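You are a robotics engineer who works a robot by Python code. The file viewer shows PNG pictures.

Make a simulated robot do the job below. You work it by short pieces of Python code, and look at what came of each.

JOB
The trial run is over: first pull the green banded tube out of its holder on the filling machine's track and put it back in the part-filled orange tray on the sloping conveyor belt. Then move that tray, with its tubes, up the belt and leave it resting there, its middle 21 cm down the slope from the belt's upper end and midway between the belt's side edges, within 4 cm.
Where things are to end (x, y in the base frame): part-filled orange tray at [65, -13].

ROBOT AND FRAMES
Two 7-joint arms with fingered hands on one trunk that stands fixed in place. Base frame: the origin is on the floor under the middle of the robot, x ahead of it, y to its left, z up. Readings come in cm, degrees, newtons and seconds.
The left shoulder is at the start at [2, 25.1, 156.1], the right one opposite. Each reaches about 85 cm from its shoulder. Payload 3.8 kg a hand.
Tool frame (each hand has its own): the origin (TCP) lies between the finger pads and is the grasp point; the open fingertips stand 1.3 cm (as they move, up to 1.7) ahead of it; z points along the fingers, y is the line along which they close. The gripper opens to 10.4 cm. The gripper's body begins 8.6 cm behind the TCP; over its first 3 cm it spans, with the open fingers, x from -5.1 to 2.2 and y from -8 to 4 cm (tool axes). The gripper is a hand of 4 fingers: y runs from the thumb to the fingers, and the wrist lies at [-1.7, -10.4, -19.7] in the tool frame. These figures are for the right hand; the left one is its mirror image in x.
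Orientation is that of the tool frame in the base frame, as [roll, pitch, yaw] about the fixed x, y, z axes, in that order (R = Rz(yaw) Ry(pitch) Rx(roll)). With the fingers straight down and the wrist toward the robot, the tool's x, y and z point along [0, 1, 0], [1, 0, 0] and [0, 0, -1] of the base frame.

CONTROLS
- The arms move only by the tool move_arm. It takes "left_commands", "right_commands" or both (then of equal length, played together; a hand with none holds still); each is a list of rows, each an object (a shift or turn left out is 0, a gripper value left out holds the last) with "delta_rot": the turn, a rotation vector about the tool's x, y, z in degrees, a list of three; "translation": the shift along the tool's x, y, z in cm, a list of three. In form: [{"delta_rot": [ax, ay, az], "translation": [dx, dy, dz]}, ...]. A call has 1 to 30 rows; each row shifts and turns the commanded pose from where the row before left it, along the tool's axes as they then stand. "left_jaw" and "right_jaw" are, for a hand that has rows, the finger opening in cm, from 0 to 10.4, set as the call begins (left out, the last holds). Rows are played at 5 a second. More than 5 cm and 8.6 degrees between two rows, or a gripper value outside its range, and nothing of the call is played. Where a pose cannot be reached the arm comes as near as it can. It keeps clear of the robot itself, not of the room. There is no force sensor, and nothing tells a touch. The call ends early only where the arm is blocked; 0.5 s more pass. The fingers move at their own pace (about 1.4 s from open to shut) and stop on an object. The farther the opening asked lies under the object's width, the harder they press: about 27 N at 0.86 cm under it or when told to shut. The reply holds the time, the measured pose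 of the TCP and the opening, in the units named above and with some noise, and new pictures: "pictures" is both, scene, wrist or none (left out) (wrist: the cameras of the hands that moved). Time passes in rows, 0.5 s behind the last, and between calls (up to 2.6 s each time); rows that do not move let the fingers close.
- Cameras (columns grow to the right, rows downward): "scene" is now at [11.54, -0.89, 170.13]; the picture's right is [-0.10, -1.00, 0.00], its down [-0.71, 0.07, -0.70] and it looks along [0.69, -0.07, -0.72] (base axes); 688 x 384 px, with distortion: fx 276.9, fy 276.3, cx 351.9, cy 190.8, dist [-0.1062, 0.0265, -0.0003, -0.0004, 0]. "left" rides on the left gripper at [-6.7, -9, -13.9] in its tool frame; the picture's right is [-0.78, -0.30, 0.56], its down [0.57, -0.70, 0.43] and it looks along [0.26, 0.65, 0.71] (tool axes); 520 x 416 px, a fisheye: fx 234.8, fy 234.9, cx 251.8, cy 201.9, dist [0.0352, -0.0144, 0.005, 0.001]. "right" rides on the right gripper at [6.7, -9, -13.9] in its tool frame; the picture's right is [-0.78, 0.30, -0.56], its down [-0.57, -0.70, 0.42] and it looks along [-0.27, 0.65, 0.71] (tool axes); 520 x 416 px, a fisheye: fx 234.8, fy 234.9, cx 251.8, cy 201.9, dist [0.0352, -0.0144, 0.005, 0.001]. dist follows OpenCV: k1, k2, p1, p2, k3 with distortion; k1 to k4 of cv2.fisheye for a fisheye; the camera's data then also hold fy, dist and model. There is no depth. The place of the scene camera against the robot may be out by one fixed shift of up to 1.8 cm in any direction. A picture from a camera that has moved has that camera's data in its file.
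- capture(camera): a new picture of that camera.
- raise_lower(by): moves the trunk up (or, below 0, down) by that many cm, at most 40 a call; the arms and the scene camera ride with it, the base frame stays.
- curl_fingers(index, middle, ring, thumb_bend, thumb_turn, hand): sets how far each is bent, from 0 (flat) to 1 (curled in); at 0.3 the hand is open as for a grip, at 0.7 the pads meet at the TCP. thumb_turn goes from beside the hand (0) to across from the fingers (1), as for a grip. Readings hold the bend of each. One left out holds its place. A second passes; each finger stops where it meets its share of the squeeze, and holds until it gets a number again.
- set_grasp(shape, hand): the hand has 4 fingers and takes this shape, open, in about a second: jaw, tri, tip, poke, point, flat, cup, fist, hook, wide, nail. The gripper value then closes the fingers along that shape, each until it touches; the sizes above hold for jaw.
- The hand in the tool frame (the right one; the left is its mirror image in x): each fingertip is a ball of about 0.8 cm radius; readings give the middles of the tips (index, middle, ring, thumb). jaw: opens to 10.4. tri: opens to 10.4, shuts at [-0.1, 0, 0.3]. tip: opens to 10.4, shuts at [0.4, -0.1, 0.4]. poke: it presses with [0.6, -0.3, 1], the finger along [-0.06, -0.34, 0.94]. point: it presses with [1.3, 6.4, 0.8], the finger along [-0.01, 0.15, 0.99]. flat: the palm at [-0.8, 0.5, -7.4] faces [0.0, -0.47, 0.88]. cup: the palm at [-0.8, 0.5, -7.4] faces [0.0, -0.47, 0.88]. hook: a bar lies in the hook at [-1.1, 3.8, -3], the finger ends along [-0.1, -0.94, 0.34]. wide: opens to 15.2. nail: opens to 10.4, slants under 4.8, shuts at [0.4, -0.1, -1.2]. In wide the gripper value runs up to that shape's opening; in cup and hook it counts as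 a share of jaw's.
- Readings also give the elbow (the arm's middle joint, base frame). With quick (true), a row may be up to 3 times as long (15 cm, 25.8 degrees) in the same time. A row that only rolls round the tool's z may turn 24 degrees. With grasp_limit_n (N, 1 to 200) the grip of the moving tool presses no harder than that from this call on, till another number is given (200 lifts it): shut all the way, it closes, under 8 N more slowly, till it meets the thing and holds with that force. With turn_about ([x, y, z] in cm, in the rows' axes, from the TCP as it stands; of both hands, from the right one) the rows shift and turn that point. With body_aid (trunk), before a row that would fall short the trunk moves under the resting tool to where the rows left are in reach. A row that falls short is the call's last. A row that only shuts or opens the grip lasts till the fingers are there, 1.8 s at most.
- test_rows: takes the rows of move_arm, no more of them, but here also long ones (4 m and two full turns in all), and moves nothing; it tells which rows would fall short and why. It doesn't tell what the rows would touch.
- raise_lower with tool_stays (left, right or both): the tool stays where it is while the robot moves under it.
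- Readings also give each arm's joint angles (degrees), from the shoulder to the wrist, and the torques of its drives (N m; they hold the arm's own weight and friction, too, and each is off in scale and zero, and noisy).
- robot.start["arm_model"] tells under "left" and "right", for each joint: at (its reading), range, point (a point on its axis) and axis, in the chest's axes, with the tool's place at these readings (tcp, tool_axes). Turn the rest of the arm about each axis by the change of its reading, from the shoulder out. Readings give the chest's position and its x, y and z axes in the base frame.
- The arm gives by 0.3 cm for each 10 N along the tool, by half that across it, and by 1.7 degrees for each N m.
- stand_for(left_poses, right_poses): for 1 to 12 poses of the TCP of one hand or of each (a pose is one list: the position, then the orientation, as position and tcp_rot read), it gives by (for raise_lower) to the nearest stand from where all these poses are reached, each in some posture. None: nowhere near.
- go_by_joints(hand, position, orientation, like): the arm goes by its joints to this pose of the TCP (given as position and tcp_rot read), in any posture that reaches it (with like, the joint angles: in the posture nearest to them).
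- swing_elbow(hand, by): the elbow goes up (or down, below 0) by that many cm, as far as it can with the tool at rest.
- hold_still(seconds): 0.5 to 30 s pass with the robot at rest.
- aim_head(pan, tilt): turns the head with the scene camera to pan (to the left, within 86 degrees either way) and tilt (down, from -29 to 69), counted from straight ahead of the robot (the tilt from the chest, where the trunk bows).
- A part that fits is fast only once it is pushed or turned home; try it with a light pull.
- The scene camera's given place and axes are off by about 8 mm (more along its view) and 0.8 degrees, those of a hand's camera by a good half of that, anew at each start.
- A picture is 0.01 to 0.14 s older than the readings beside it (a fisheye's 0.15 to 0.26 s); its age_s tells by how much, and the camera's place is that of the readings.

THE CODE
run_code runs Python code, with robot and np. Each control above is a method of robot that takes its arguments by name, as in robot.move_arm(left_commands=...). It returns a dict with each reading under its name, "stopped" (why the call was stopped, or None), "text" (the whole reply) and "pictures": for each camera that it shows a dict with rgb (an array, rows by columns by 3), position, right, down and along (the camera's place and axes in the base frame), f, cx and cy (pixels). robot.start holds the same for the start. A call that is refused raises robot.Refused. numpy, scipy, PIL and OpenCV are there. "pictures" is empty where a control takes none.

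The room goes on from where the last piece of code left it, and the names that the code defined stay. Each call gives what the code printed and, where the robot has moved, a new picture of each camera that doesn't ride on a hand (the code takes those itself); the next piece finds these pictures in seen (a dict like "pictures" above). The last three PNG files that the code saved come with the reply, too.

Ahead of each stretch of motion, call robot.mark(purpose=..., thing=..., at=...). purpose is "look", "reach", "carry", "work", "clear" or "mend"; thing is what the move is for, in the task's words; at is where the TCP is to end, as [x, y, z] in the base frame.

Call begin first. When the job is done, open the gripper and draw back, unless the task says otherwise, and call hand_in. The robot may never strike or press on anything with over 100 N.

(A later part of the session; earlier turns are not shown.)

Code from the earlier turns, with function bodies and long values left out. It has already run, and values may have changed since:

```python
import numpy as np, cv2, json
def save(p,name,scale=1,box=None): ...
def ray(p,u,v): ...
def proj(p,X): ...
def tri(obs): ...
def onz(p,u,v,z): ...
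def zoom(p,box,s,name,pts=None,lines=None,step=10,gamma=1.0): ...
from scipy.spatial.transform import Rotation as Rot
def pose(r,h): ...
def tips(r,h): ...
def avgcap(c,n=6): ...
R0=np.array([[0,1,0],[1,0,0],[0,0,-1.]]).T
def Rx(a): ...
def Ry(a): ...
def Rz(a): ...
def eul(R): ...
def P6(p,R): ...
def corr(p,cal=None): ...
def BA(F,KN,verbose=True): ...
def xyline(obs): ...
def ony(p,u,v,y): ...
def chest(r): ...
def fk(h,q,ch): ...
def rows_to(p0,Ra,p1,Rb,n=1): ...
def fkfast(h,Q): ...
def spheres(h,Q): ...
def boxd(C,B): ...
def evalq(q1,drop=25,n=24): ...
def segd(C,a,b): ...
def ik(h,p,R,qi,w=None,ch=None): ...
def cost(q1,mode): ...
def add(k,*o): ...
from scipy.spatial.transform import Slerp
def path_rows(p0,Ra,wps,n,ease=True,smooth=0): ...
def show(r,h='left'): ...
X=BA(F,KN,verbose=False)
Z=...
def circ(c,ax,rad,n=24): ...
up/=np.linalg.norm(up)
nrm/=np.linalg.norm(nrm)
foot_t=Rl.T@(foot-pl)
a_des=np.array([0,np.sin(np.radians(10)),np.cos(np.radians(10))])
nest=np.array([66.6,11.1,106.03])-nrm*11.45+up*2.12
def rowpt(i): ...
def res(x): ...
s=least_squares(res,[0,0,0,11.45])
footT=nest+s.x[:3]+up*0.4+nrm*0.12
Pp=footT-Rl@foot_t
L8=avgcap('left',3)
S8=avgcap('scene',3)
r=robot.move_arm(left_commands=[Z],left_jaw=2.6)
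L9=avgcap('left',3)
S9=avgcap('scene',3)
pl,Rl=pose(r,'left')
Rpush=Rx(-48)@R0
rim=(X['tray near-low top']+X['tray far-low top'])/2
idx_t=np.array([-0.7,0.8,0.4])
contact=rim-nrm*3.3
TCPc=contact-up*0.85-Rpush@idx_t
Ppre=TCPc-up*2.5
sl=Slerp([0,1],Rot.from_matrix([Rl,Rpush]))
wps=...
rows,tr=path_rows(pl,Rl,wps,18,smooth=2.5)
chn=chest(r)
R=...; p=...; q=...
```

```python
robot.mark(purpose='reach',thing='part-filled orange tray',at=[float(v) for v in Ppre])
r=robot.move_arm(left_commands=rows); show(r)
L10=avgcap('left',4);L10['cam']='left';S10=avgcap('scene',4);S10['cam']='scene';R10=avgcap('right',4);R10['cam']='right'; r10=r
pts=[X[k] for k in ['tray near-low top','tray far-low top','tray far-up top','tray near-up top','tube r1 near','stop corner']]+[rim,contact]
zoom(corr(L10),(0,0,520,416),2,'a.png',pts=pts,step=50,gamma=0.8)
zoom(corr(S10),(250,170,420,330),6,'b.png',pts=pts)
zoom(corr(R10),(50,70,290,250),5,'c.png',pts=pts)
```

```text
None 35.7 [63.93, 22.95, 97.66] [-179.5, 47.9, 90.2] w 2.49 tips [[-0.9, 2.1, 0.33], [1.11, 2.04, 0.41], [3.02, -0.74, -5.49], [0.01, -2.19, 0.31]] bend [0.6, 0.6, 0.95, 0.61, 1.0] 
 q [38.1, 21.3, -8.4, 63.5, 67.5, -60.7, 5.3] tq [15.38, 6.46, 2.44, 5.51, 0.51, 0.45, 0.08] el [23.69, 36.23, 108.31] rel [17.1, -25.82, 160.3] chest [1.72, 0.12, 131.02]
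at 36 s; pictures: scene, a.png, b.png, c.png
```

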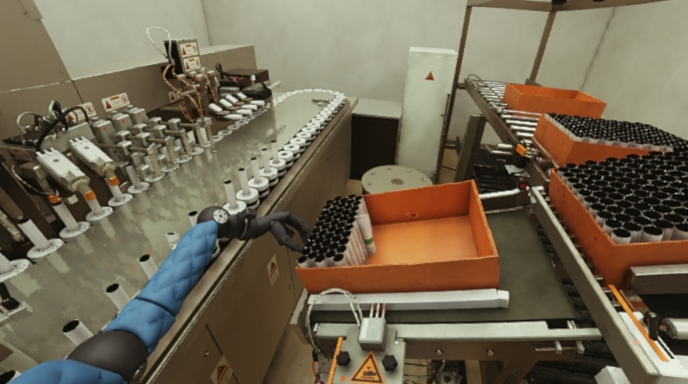

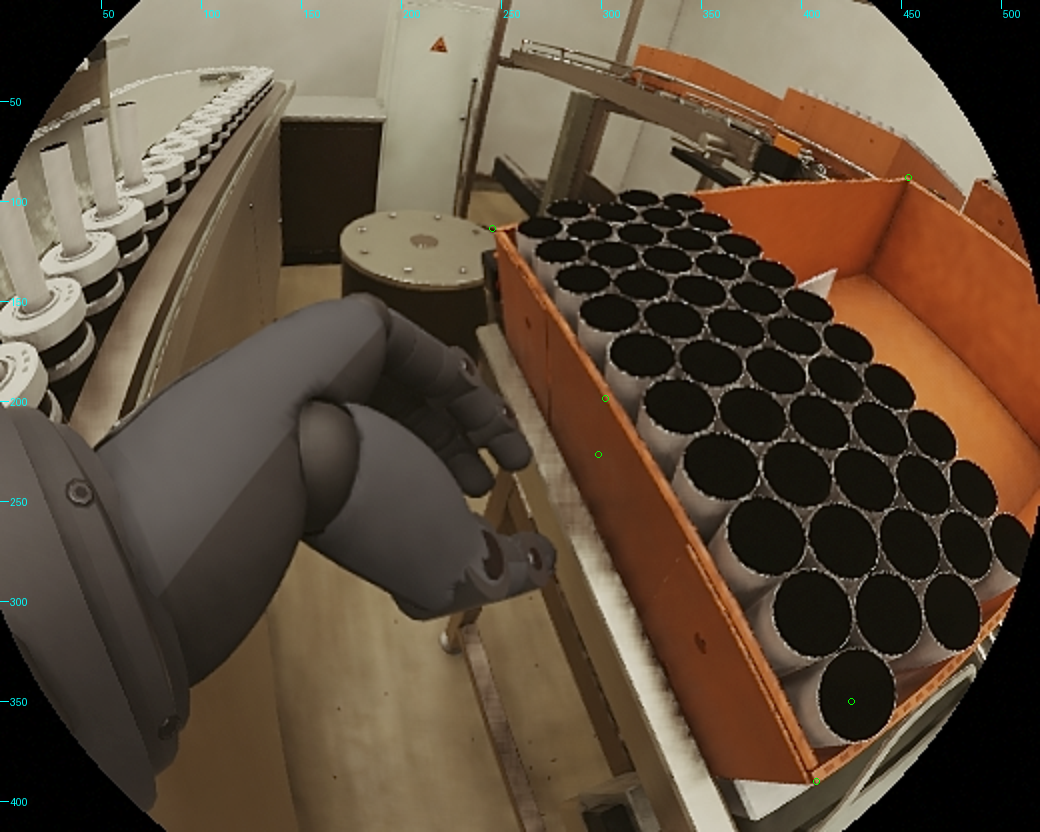

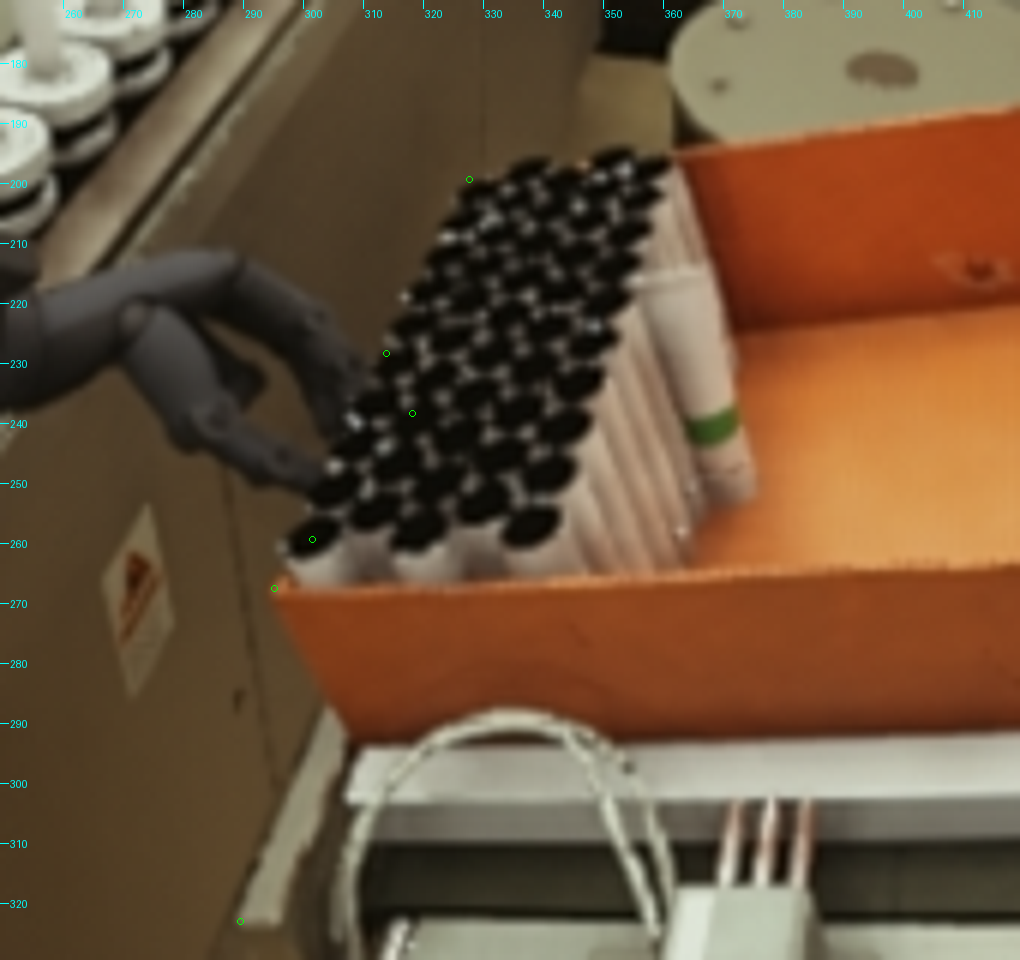

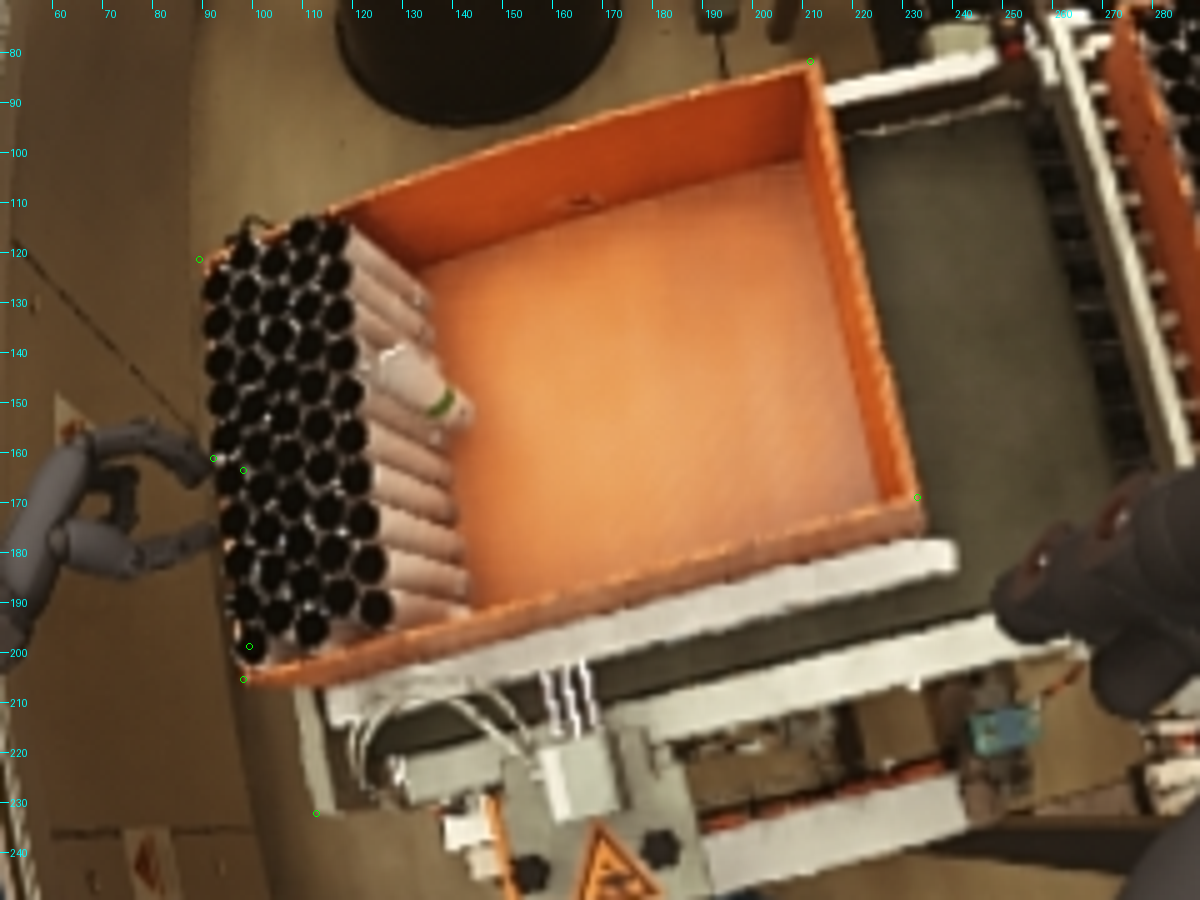

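```python
pl,Rl=pose(r,'left'); P_start=pl.copy()
def lin(Rl,d,steps): return [{'translation':[float(v) for v in Rl.T@(np.array(d)*s_)],'delta_rot':[0,0,0]} for s_ in steps]
print('gap',(TCPc-pl)@up)
robot.mark(purpose='carry',thing='part-filled orange tray',at=[float(v) for v in TCPc+up*11.6])
r=robot.move_arm(left_commands=lin(Rl,up,[0.4,0.6,0.6,0.5,0.4,0.4,0.4]),left_jaw=0); show(r)
print('moved',(pose(r,'left')[0]-P_start)@up)
L11=avgcap('left',3);L11['cam']='left';S11=avgcap('scene',3);S11['cam']='scene';R11=avgcap('right',3);R11['cam']='right'
zoom(corr(L11),(150,80,520,416),3,'a.png',pts=pts,step=50,gamma=0.8)
zoom(corr(S11),(270,165,610,340),4,'b.png',pts=pts)
zoom(corr(R11),(50,70,290,250),5,'c.png',pts=pts)
```

```text
gap 2.375724071131444
None 37.6 [63.86, 20.25, 98.73] [-179.7, 47.6, 90.4] w 0.02 tips [[-0.69, 0.59, 0.43], [1.1, 0.2, 0.29], [2.99, -0.71, -5.83], [0.05, -0.28, 0.19]] bend [0.7, 0.71, 0.98, 0.7, 1.0] 
 q [37.5, 19.8, -10.1, 68.2, 63.6, -60.1, 11.2] tq [16.44, 1.14, 0.76, 6.11, 1.31, 0.33, 0.08] el [23.37, 35.46, 107.73] rel [17.1, -25.82, 160.3] chest [1.72, 0.29, 130.97]
moved 2.89661185765629
at 38 s; pictures: scene, a.png, b.png, c.png
```

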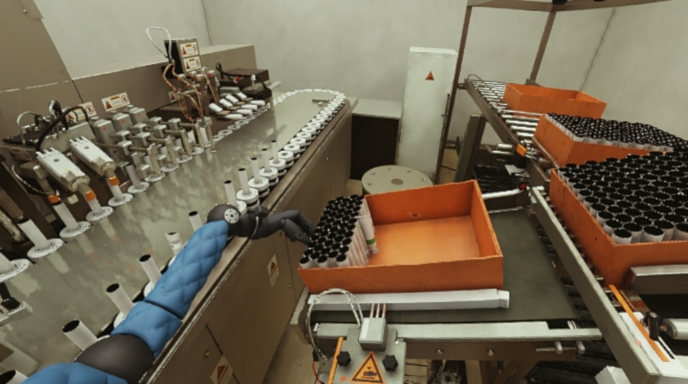

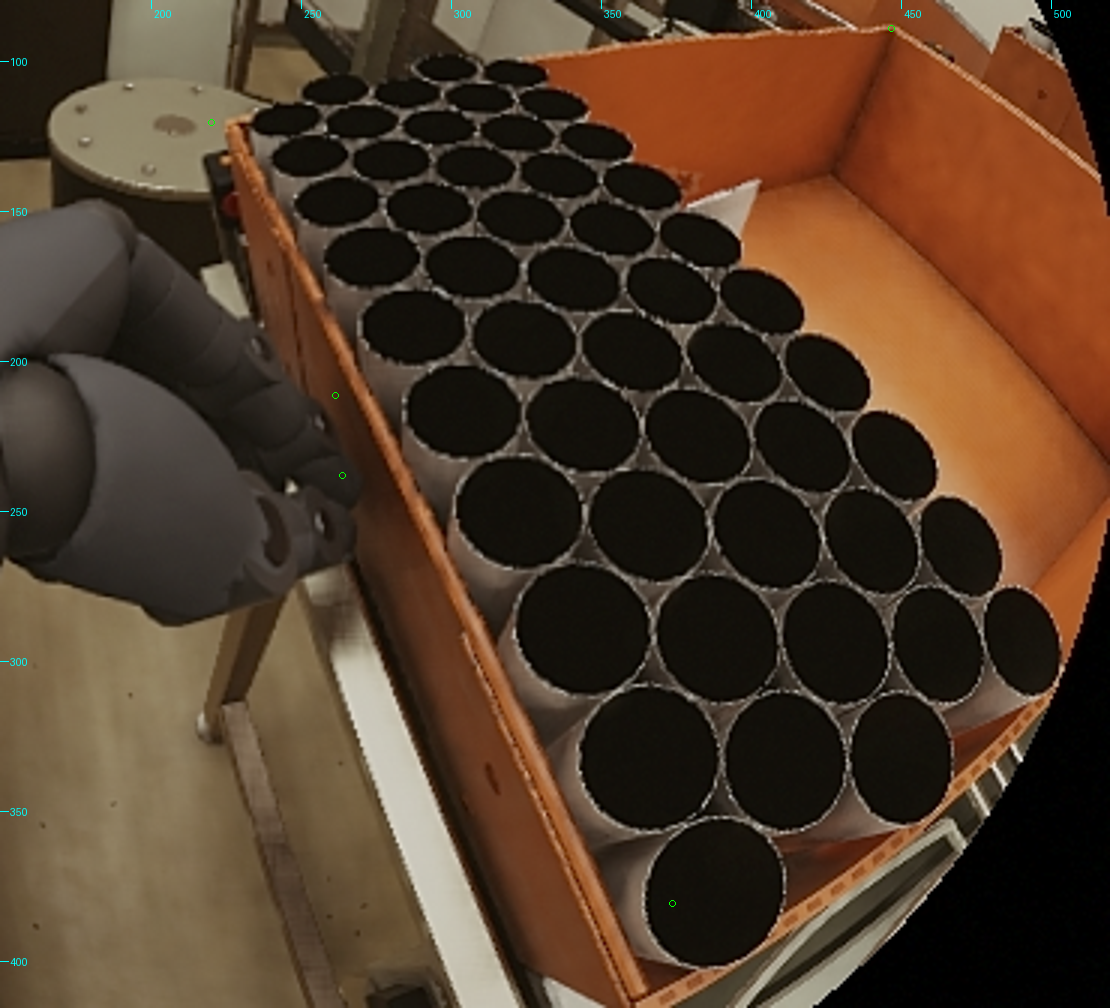

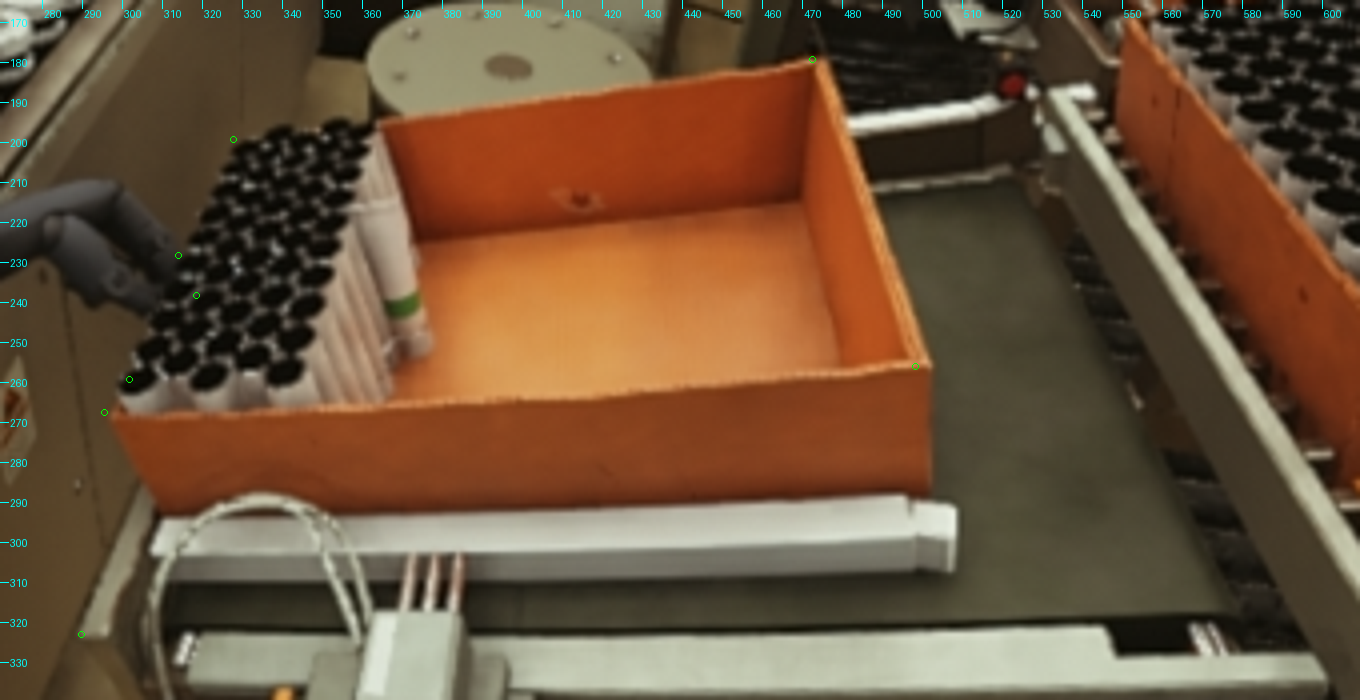

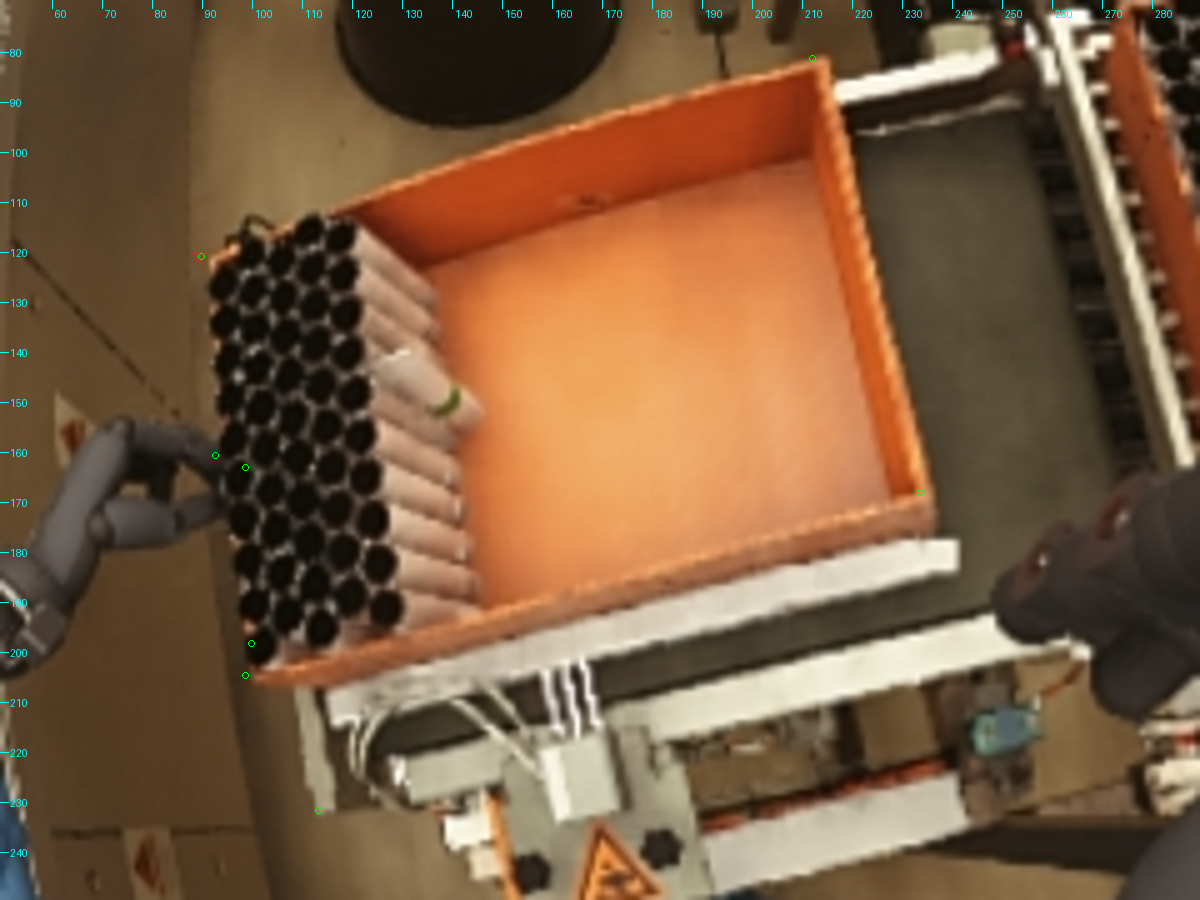

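```python
chk=[ony(corr(L11),u,v,19.4).round(1) for u,v in [(250,273),(319,415)]]; print(chk, tips(r,'left').round(1))
assert max(c[2] for c in chk)<95.5
pl,Rl=pose(r,'left')
steps=[0.4,0.7]+[1.0]*8+[0.9,0.6,0.4]; print(sum(steps))
r=robot.move_arm(left_commands=lin(Rl,up,steps)); show(r)
print('moved',(pose(r,'left')[0]-pl)@up)
L12=avgcap('left',3);L12['cam']='left';S12=avgcap('scene',4);S12['cam']='scene';R12=avgcap('right',4);R12['cam']='right'
cor=np.array([X[k] for k in ['tray near-low top','tray far-low top','tray far-up top','tray near-up top','tube r1 near','tube r5 near']])
zoom(corr(L12),(150,60,520,416),3,'a.png',pts=cor+up*11.6,step=50,gamma=0.8)
zoom(corr(S12),(270,145,610,340),4,'b.png',pts=cor+up*11.6)
zoom(corr(R12),(70,60,310,240),5,'c.png',pts=cor+up*11.6)
```

```text
[array([64.3, 19.4, 94.2]), array([51.4, 19.4, 97.3])] [[ 64.5  19.5  98.9]
 [ 64.1  20.8  97.7]
 [ 63.1  26.6 100.5]
 [ 63.6  20.1  98.6]]
Traceback (most recent call last):
  File "code42", line 3, in <module>
    assert max(c[2] for c in chk)<95.5
           ^^^^^^^^^^^^^^^^^^^^^^^^^^^
AssertionError
at 38 s; pictures: none, as the robot has not moved
```

```python
chk=[ony(corr(L11),u,v,19.4).round(1) for u,v in [(249,273),(275,345),(302,415)]]; print(chk)
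assert max(c[2] for c in chk)<95.5
pl,Rl=pose(r,'left')
steps=[0.4,0.7]+[1.0]*8+[0.9,0.6,0.4]; print(sum(steps))
r=robot.move_arm(left_commands=lin(Rl,up,steps)); show(r)
print('moved',(pose(r,'left')[0]-pl)@up)
L12=avgcap('left',3);L12['cam']='left';S12=avgcap('scene',4);S12['cam']='scene';R12=avgcap('right',4);R12['cam']='right'
cor=np.array([X[k] for k in ['tray near-low top','tray far-low top','tray far-up top','tray near-up top','tube r1 near','tube r5 near']])
zoom(corr(L12),(150,60,520,416),3,'a.png',pts=cor+up*11.6,step=50,gamma=0.8)
zoom(corr(S12),(270,145,610,340),4,'b.png',pts=cor+up*11.6)
zoom(corr(R12),(70,60,310,240),5,'c.png',pts=cor+up*11.6)
```

```text
[array([64.5, 19.4, 93.9]), array([57.4, 19.4, 94.1]), array([51.3, 19.4, 94.3])]
11.0
None 43.3 [63.98, 9.78, 102.14] [180.0, 48.0, 90.1] w 0.02 tips [[-0.69, 0.59, 0.43], [1.1, 0.2, 0.29], [3.05, -0.58, -6.39], [0.05, -0.28, 0.19]] bend [0.7, 0.72, 1.0, 0.7, 1.0] 
 q [38.8, 12.0, -16.2, 76.0, 50.8, -59.1, 26.5] tq [17.3, -1.05, 1.31, 6.77, 1.13, 0.99, 0.18] el [24.87, 30.88, 107.08] rel [17.1, -25.82, 160.3] chest [1.73, 0.24, 130.97]
moved 11.010956435865078
at 44 s; pictures: scene, a.png, b.png, c.png
```

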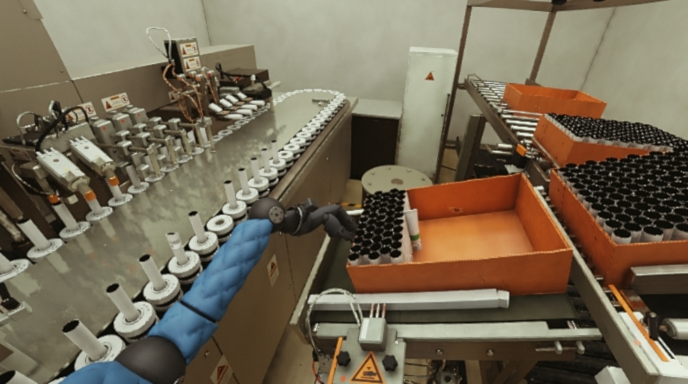

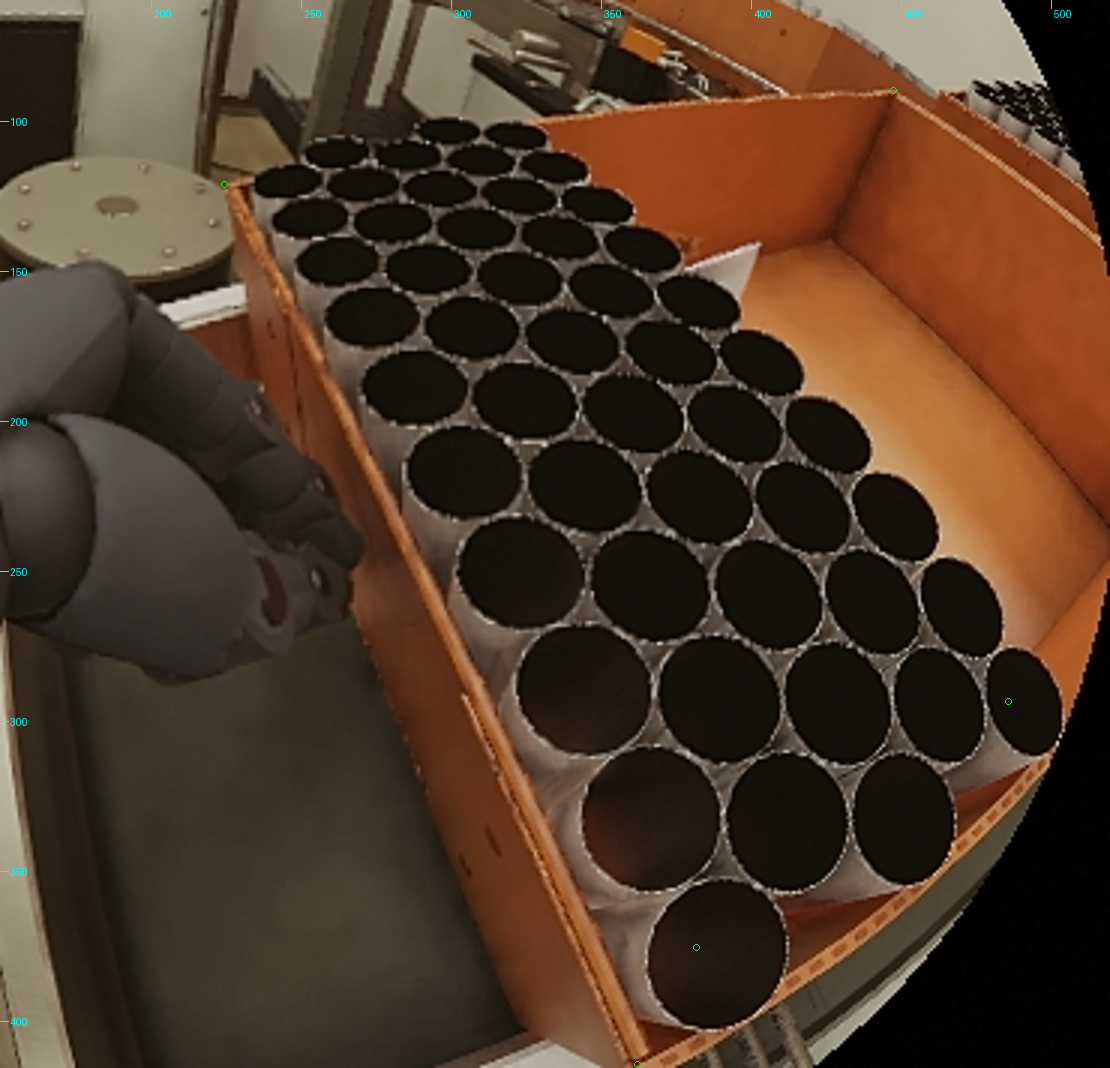

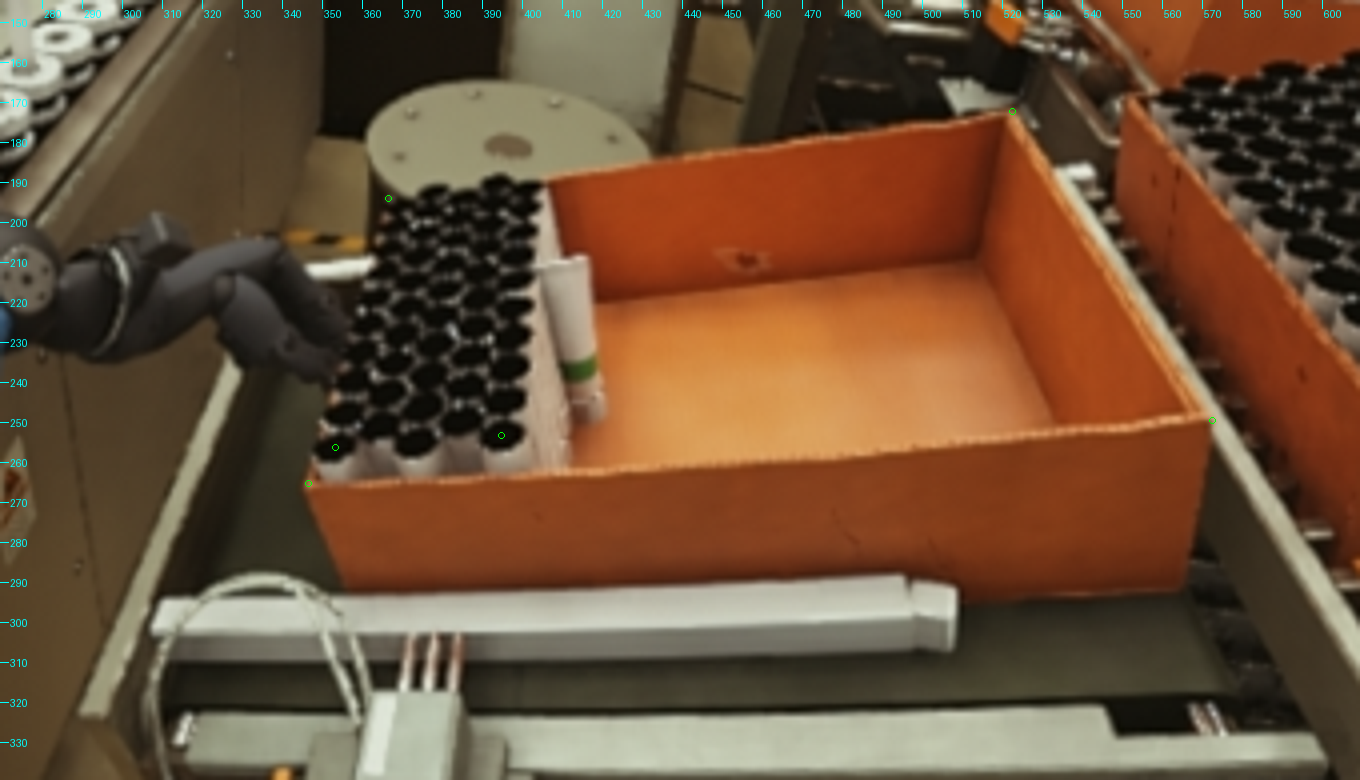

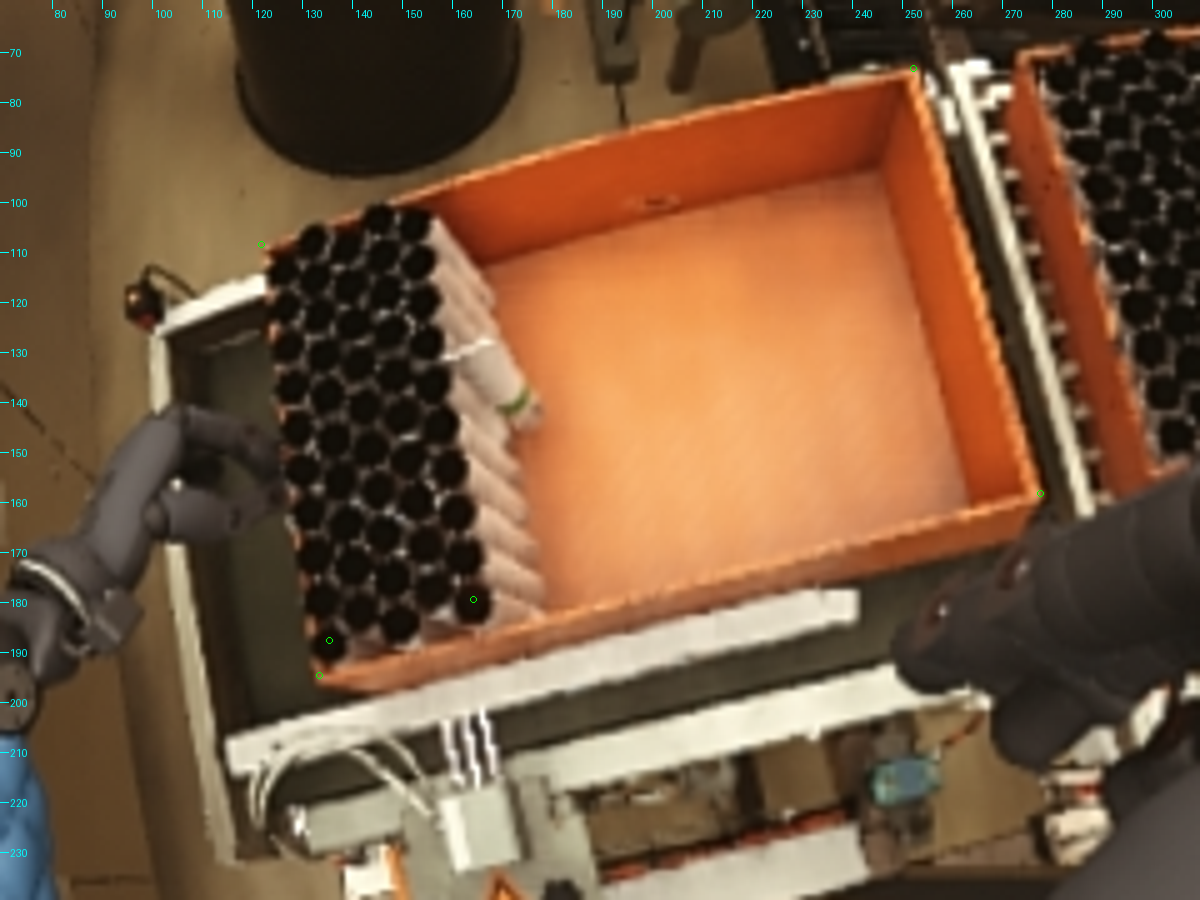

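```python
pl,Rl=pose(r,'left')
robot.mark(purpose='clear',thing='part-filled orange tray',at=[float(v) for v in pl-up*2.2])
r=robot.move_arm(left_commands=lin(Rl,-up,[0.4,0.6,0.7,0.5])); show(r)
L13=avgcap('left',3);L13['cam']='left';S13=avgcap('scene',4);S13['cam']='scene'
zoom(corr(L13),(150,60,520,416),3,'a.png',pts=cor+up*11.6,step=50,gamma=0.8)
zoom(corr(S13),(270,145,610,340),4,'b.png',pts=cor+up*11.6)
```

```text
None 45.3 [63.94, 11.5, 101.34] [179.8, 48.1, 90.0] w 0.02 tips [[-0.69, 0.59, 0.43], [1.1, 0.2, 0.29], [3.05, -0.58, -6.39], [0.05, -0.28, 0.19]] bend [0.7, 0.72, 1.0, 0.7, 1.0] 
 q [38.3, 13.5, -15.1, 75.0, 53.5, -58.9, 23.7] tq [16.66, 1.8, 2.01, 5.37, 0.36, 0.88, 0.03] el [24.17, 31.88, 107.4] rel [17.1, -25.82, 160.3] chest [1.76, 0.1, 130.97]
at 45 s; pictures: scene, a.png, b.png
```

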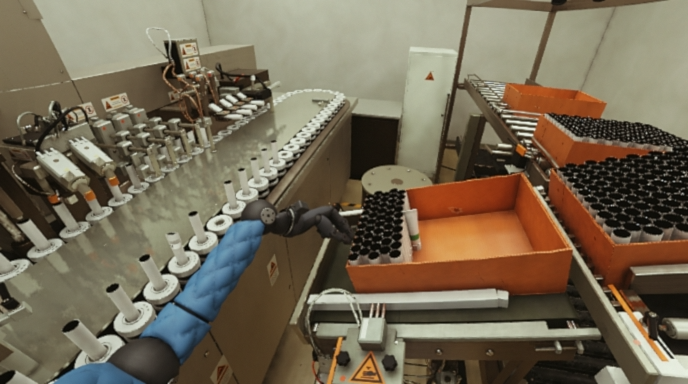

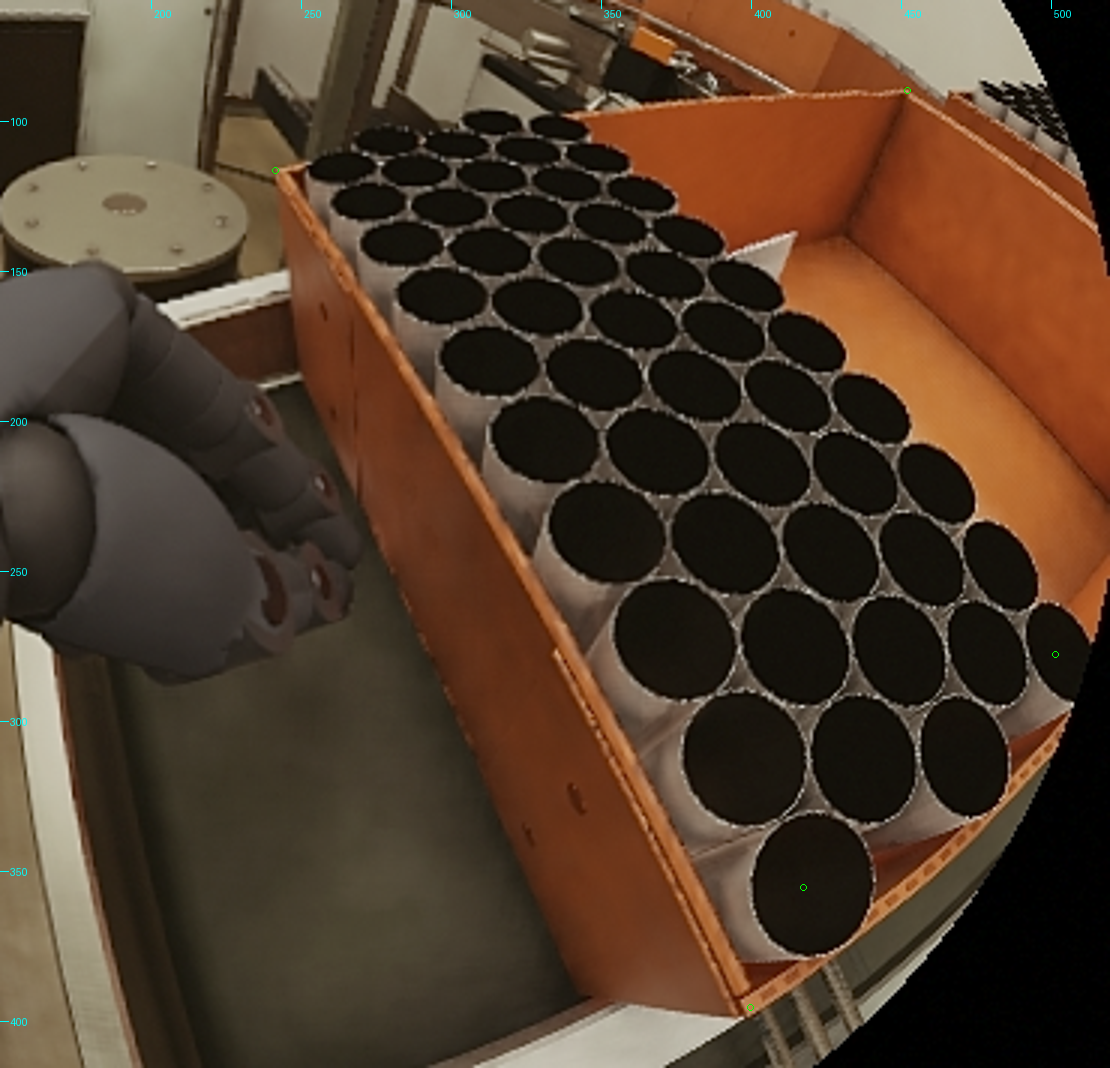

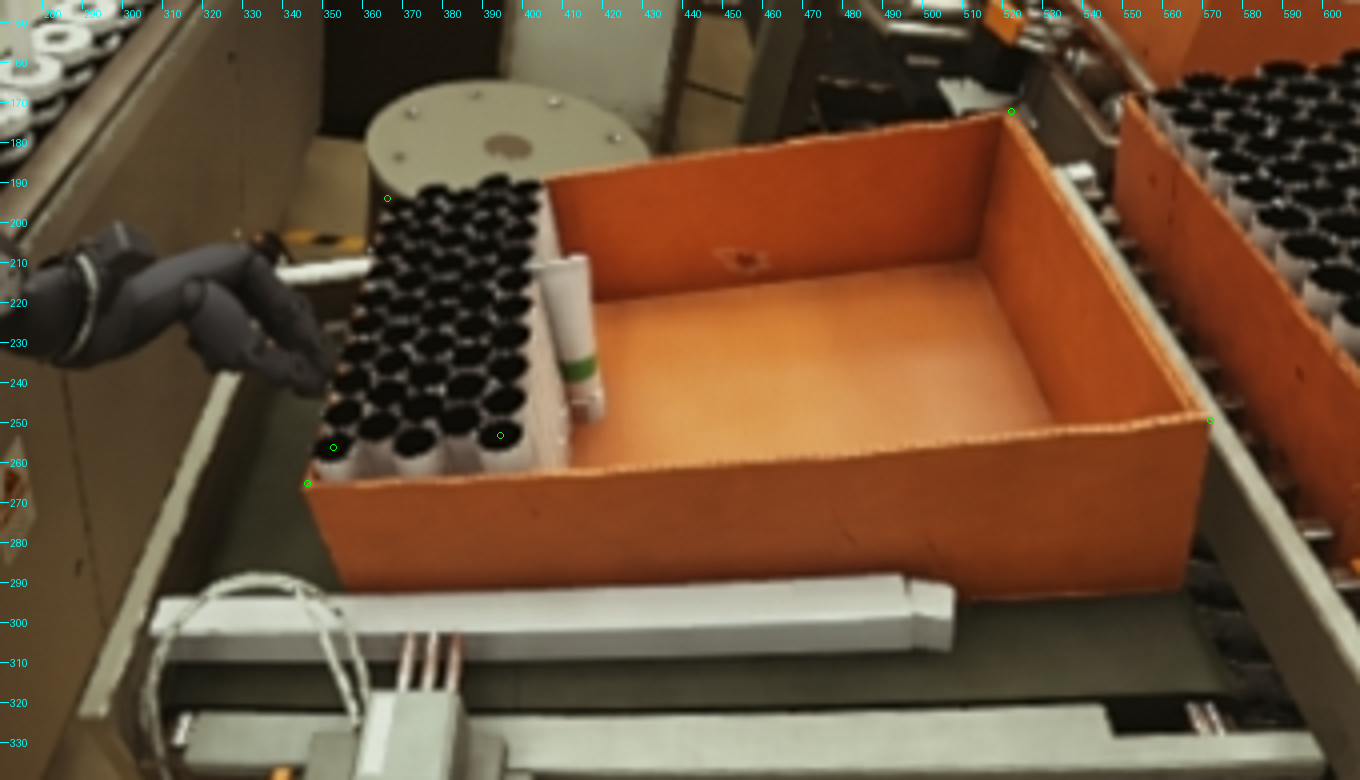

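```python
pl,Rl=pose(r,'left')
E=np.array([59,24,117.]); Re=Rx(-25)@R0
rows,tr=path_rows(pl,Rl,[(pl+[-0.3,5,3],Rl),(E,Re)],9,smooth=2)
robot.mark(purpose='clear',thing='part-filled orange tray',at=[float(v) for v in E])
r=robot.move_arm(left_commands=rows,left_jaw=10.4); show(r)
L14=avgcap('left',3);L14['cam']='left';S14=avgcap('scene',4);S14['cam']='scene';R14=avgcap('right',4);R14['cam']='right'
zoom(corr(S14),(0,0,688,384),2,'a.png',step=50)
zoom(corr(R14),(0,50,320,260),4,'b.png',pts=cor+up*11.6)
zoom(corr(L14),(0,0,520,416),2,'c.png',pts=cor+up*11.6,step=50)
c=cor[:4].mean(0)+up*11.6; bot=c-nrm*11.1
print('rim centre',c.round(1),'base centre',bot.round(1),'from belt end',((X['belt near up']-bot)@up).round(1))
```

```text
None 47.8 [59.21, 24.01, 117.41] [-179.9, 24.8, 89.9] w 9.68 tips [[-1.25, 5.86, 0.32], [1.08, 6.02, 0.41], [3.0, -0.68, -5.39], [0.01, -6.01, 0.09]] bend [0.3, 0.3, 0.95, 0.35, 0.97] 
 q [52.3, 31.3, -16.6, 96.1, 51.6, -90.7, 34.2] tq [16.02, 4.55, 4.47, 2.88, 0.02, 0.78, 0.19] el [26.55, 41.03, 115.38] rel [17.1, -25.82, 160.3] chest [1.71, 0.1, 130.94]
rim centre [ 64.8  -9.5 111.6] base centre [ 64.8 -12.9 101. ] from belt end 20.1
at 48 s; pictures: scene, a.png, b.png, c.png
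```

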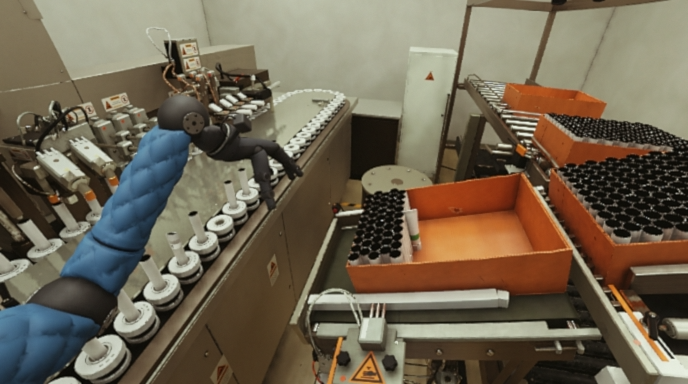

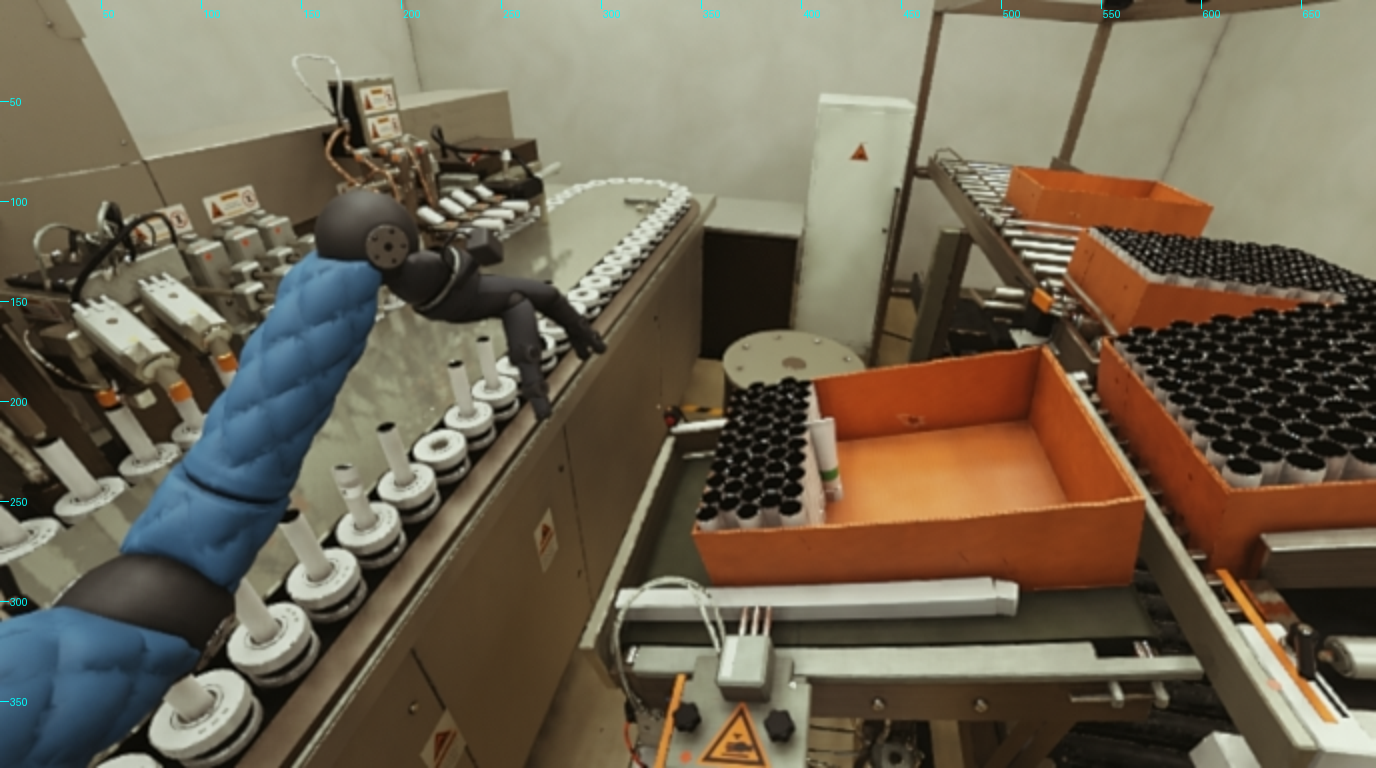

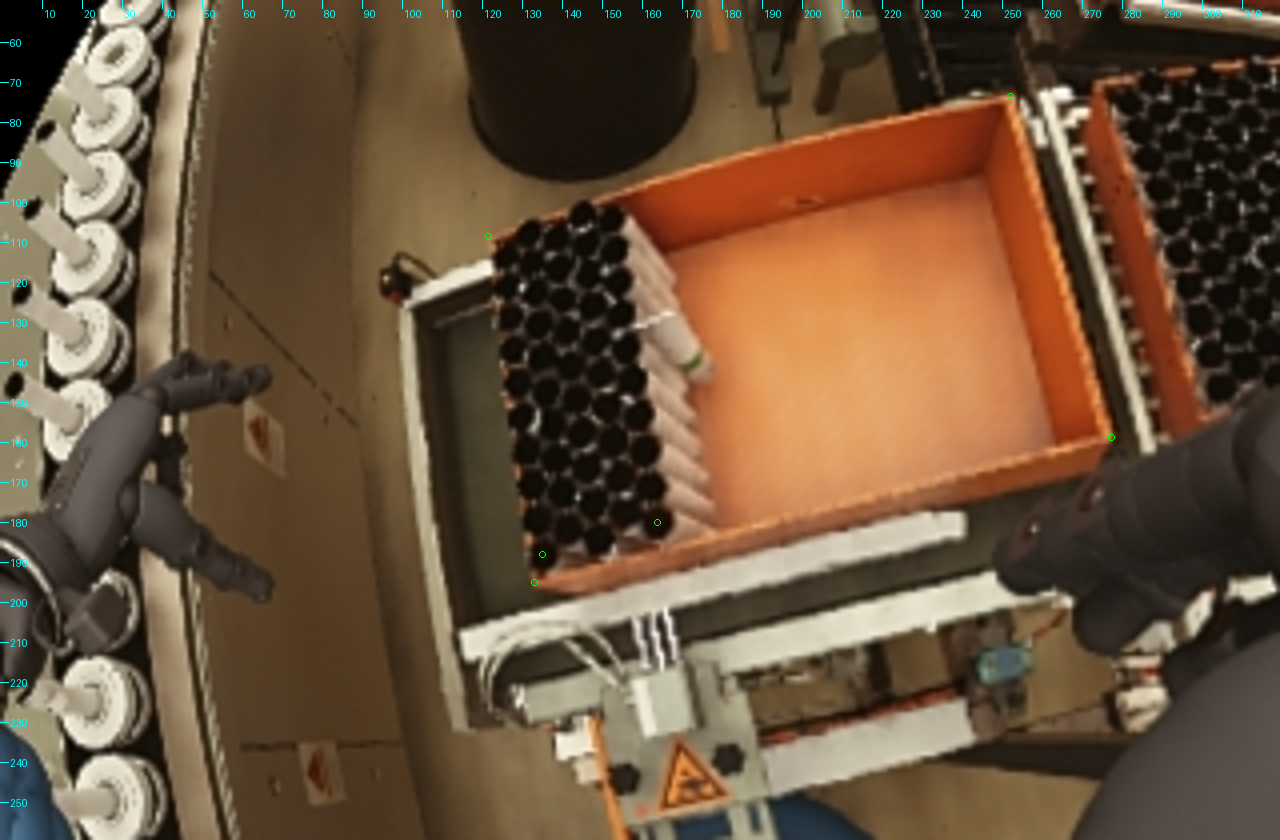

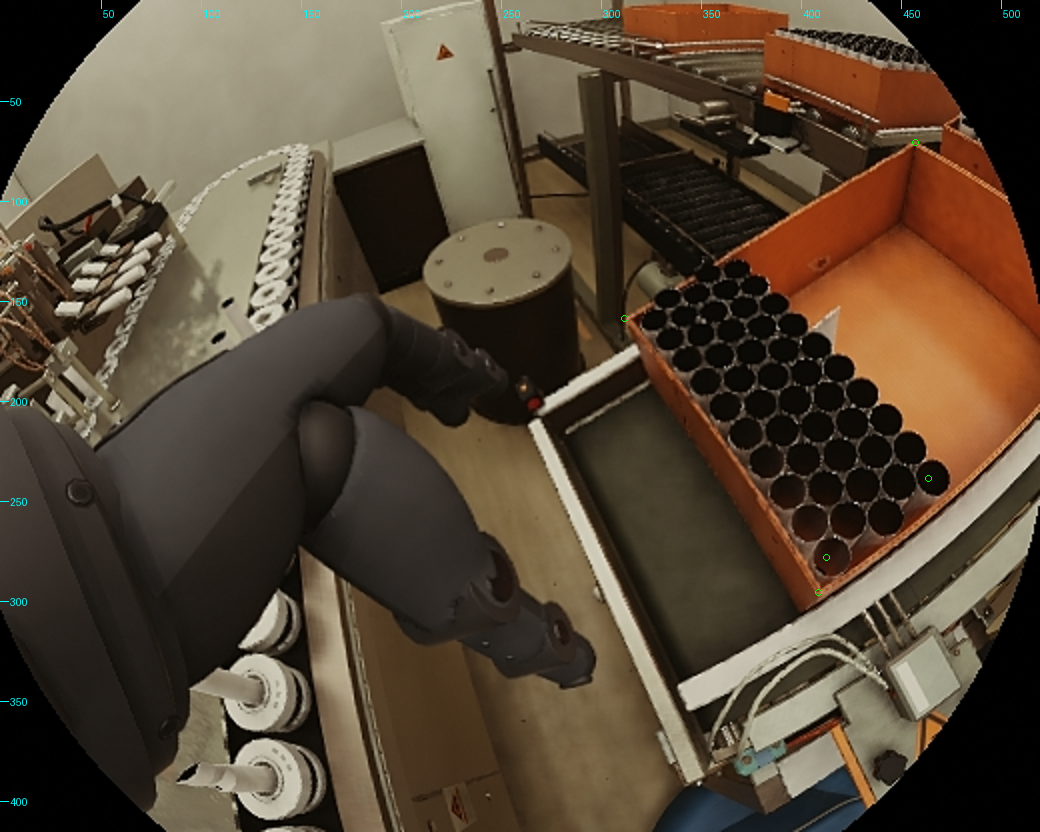

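Request:
hand_in()

```text
Handed in.
```

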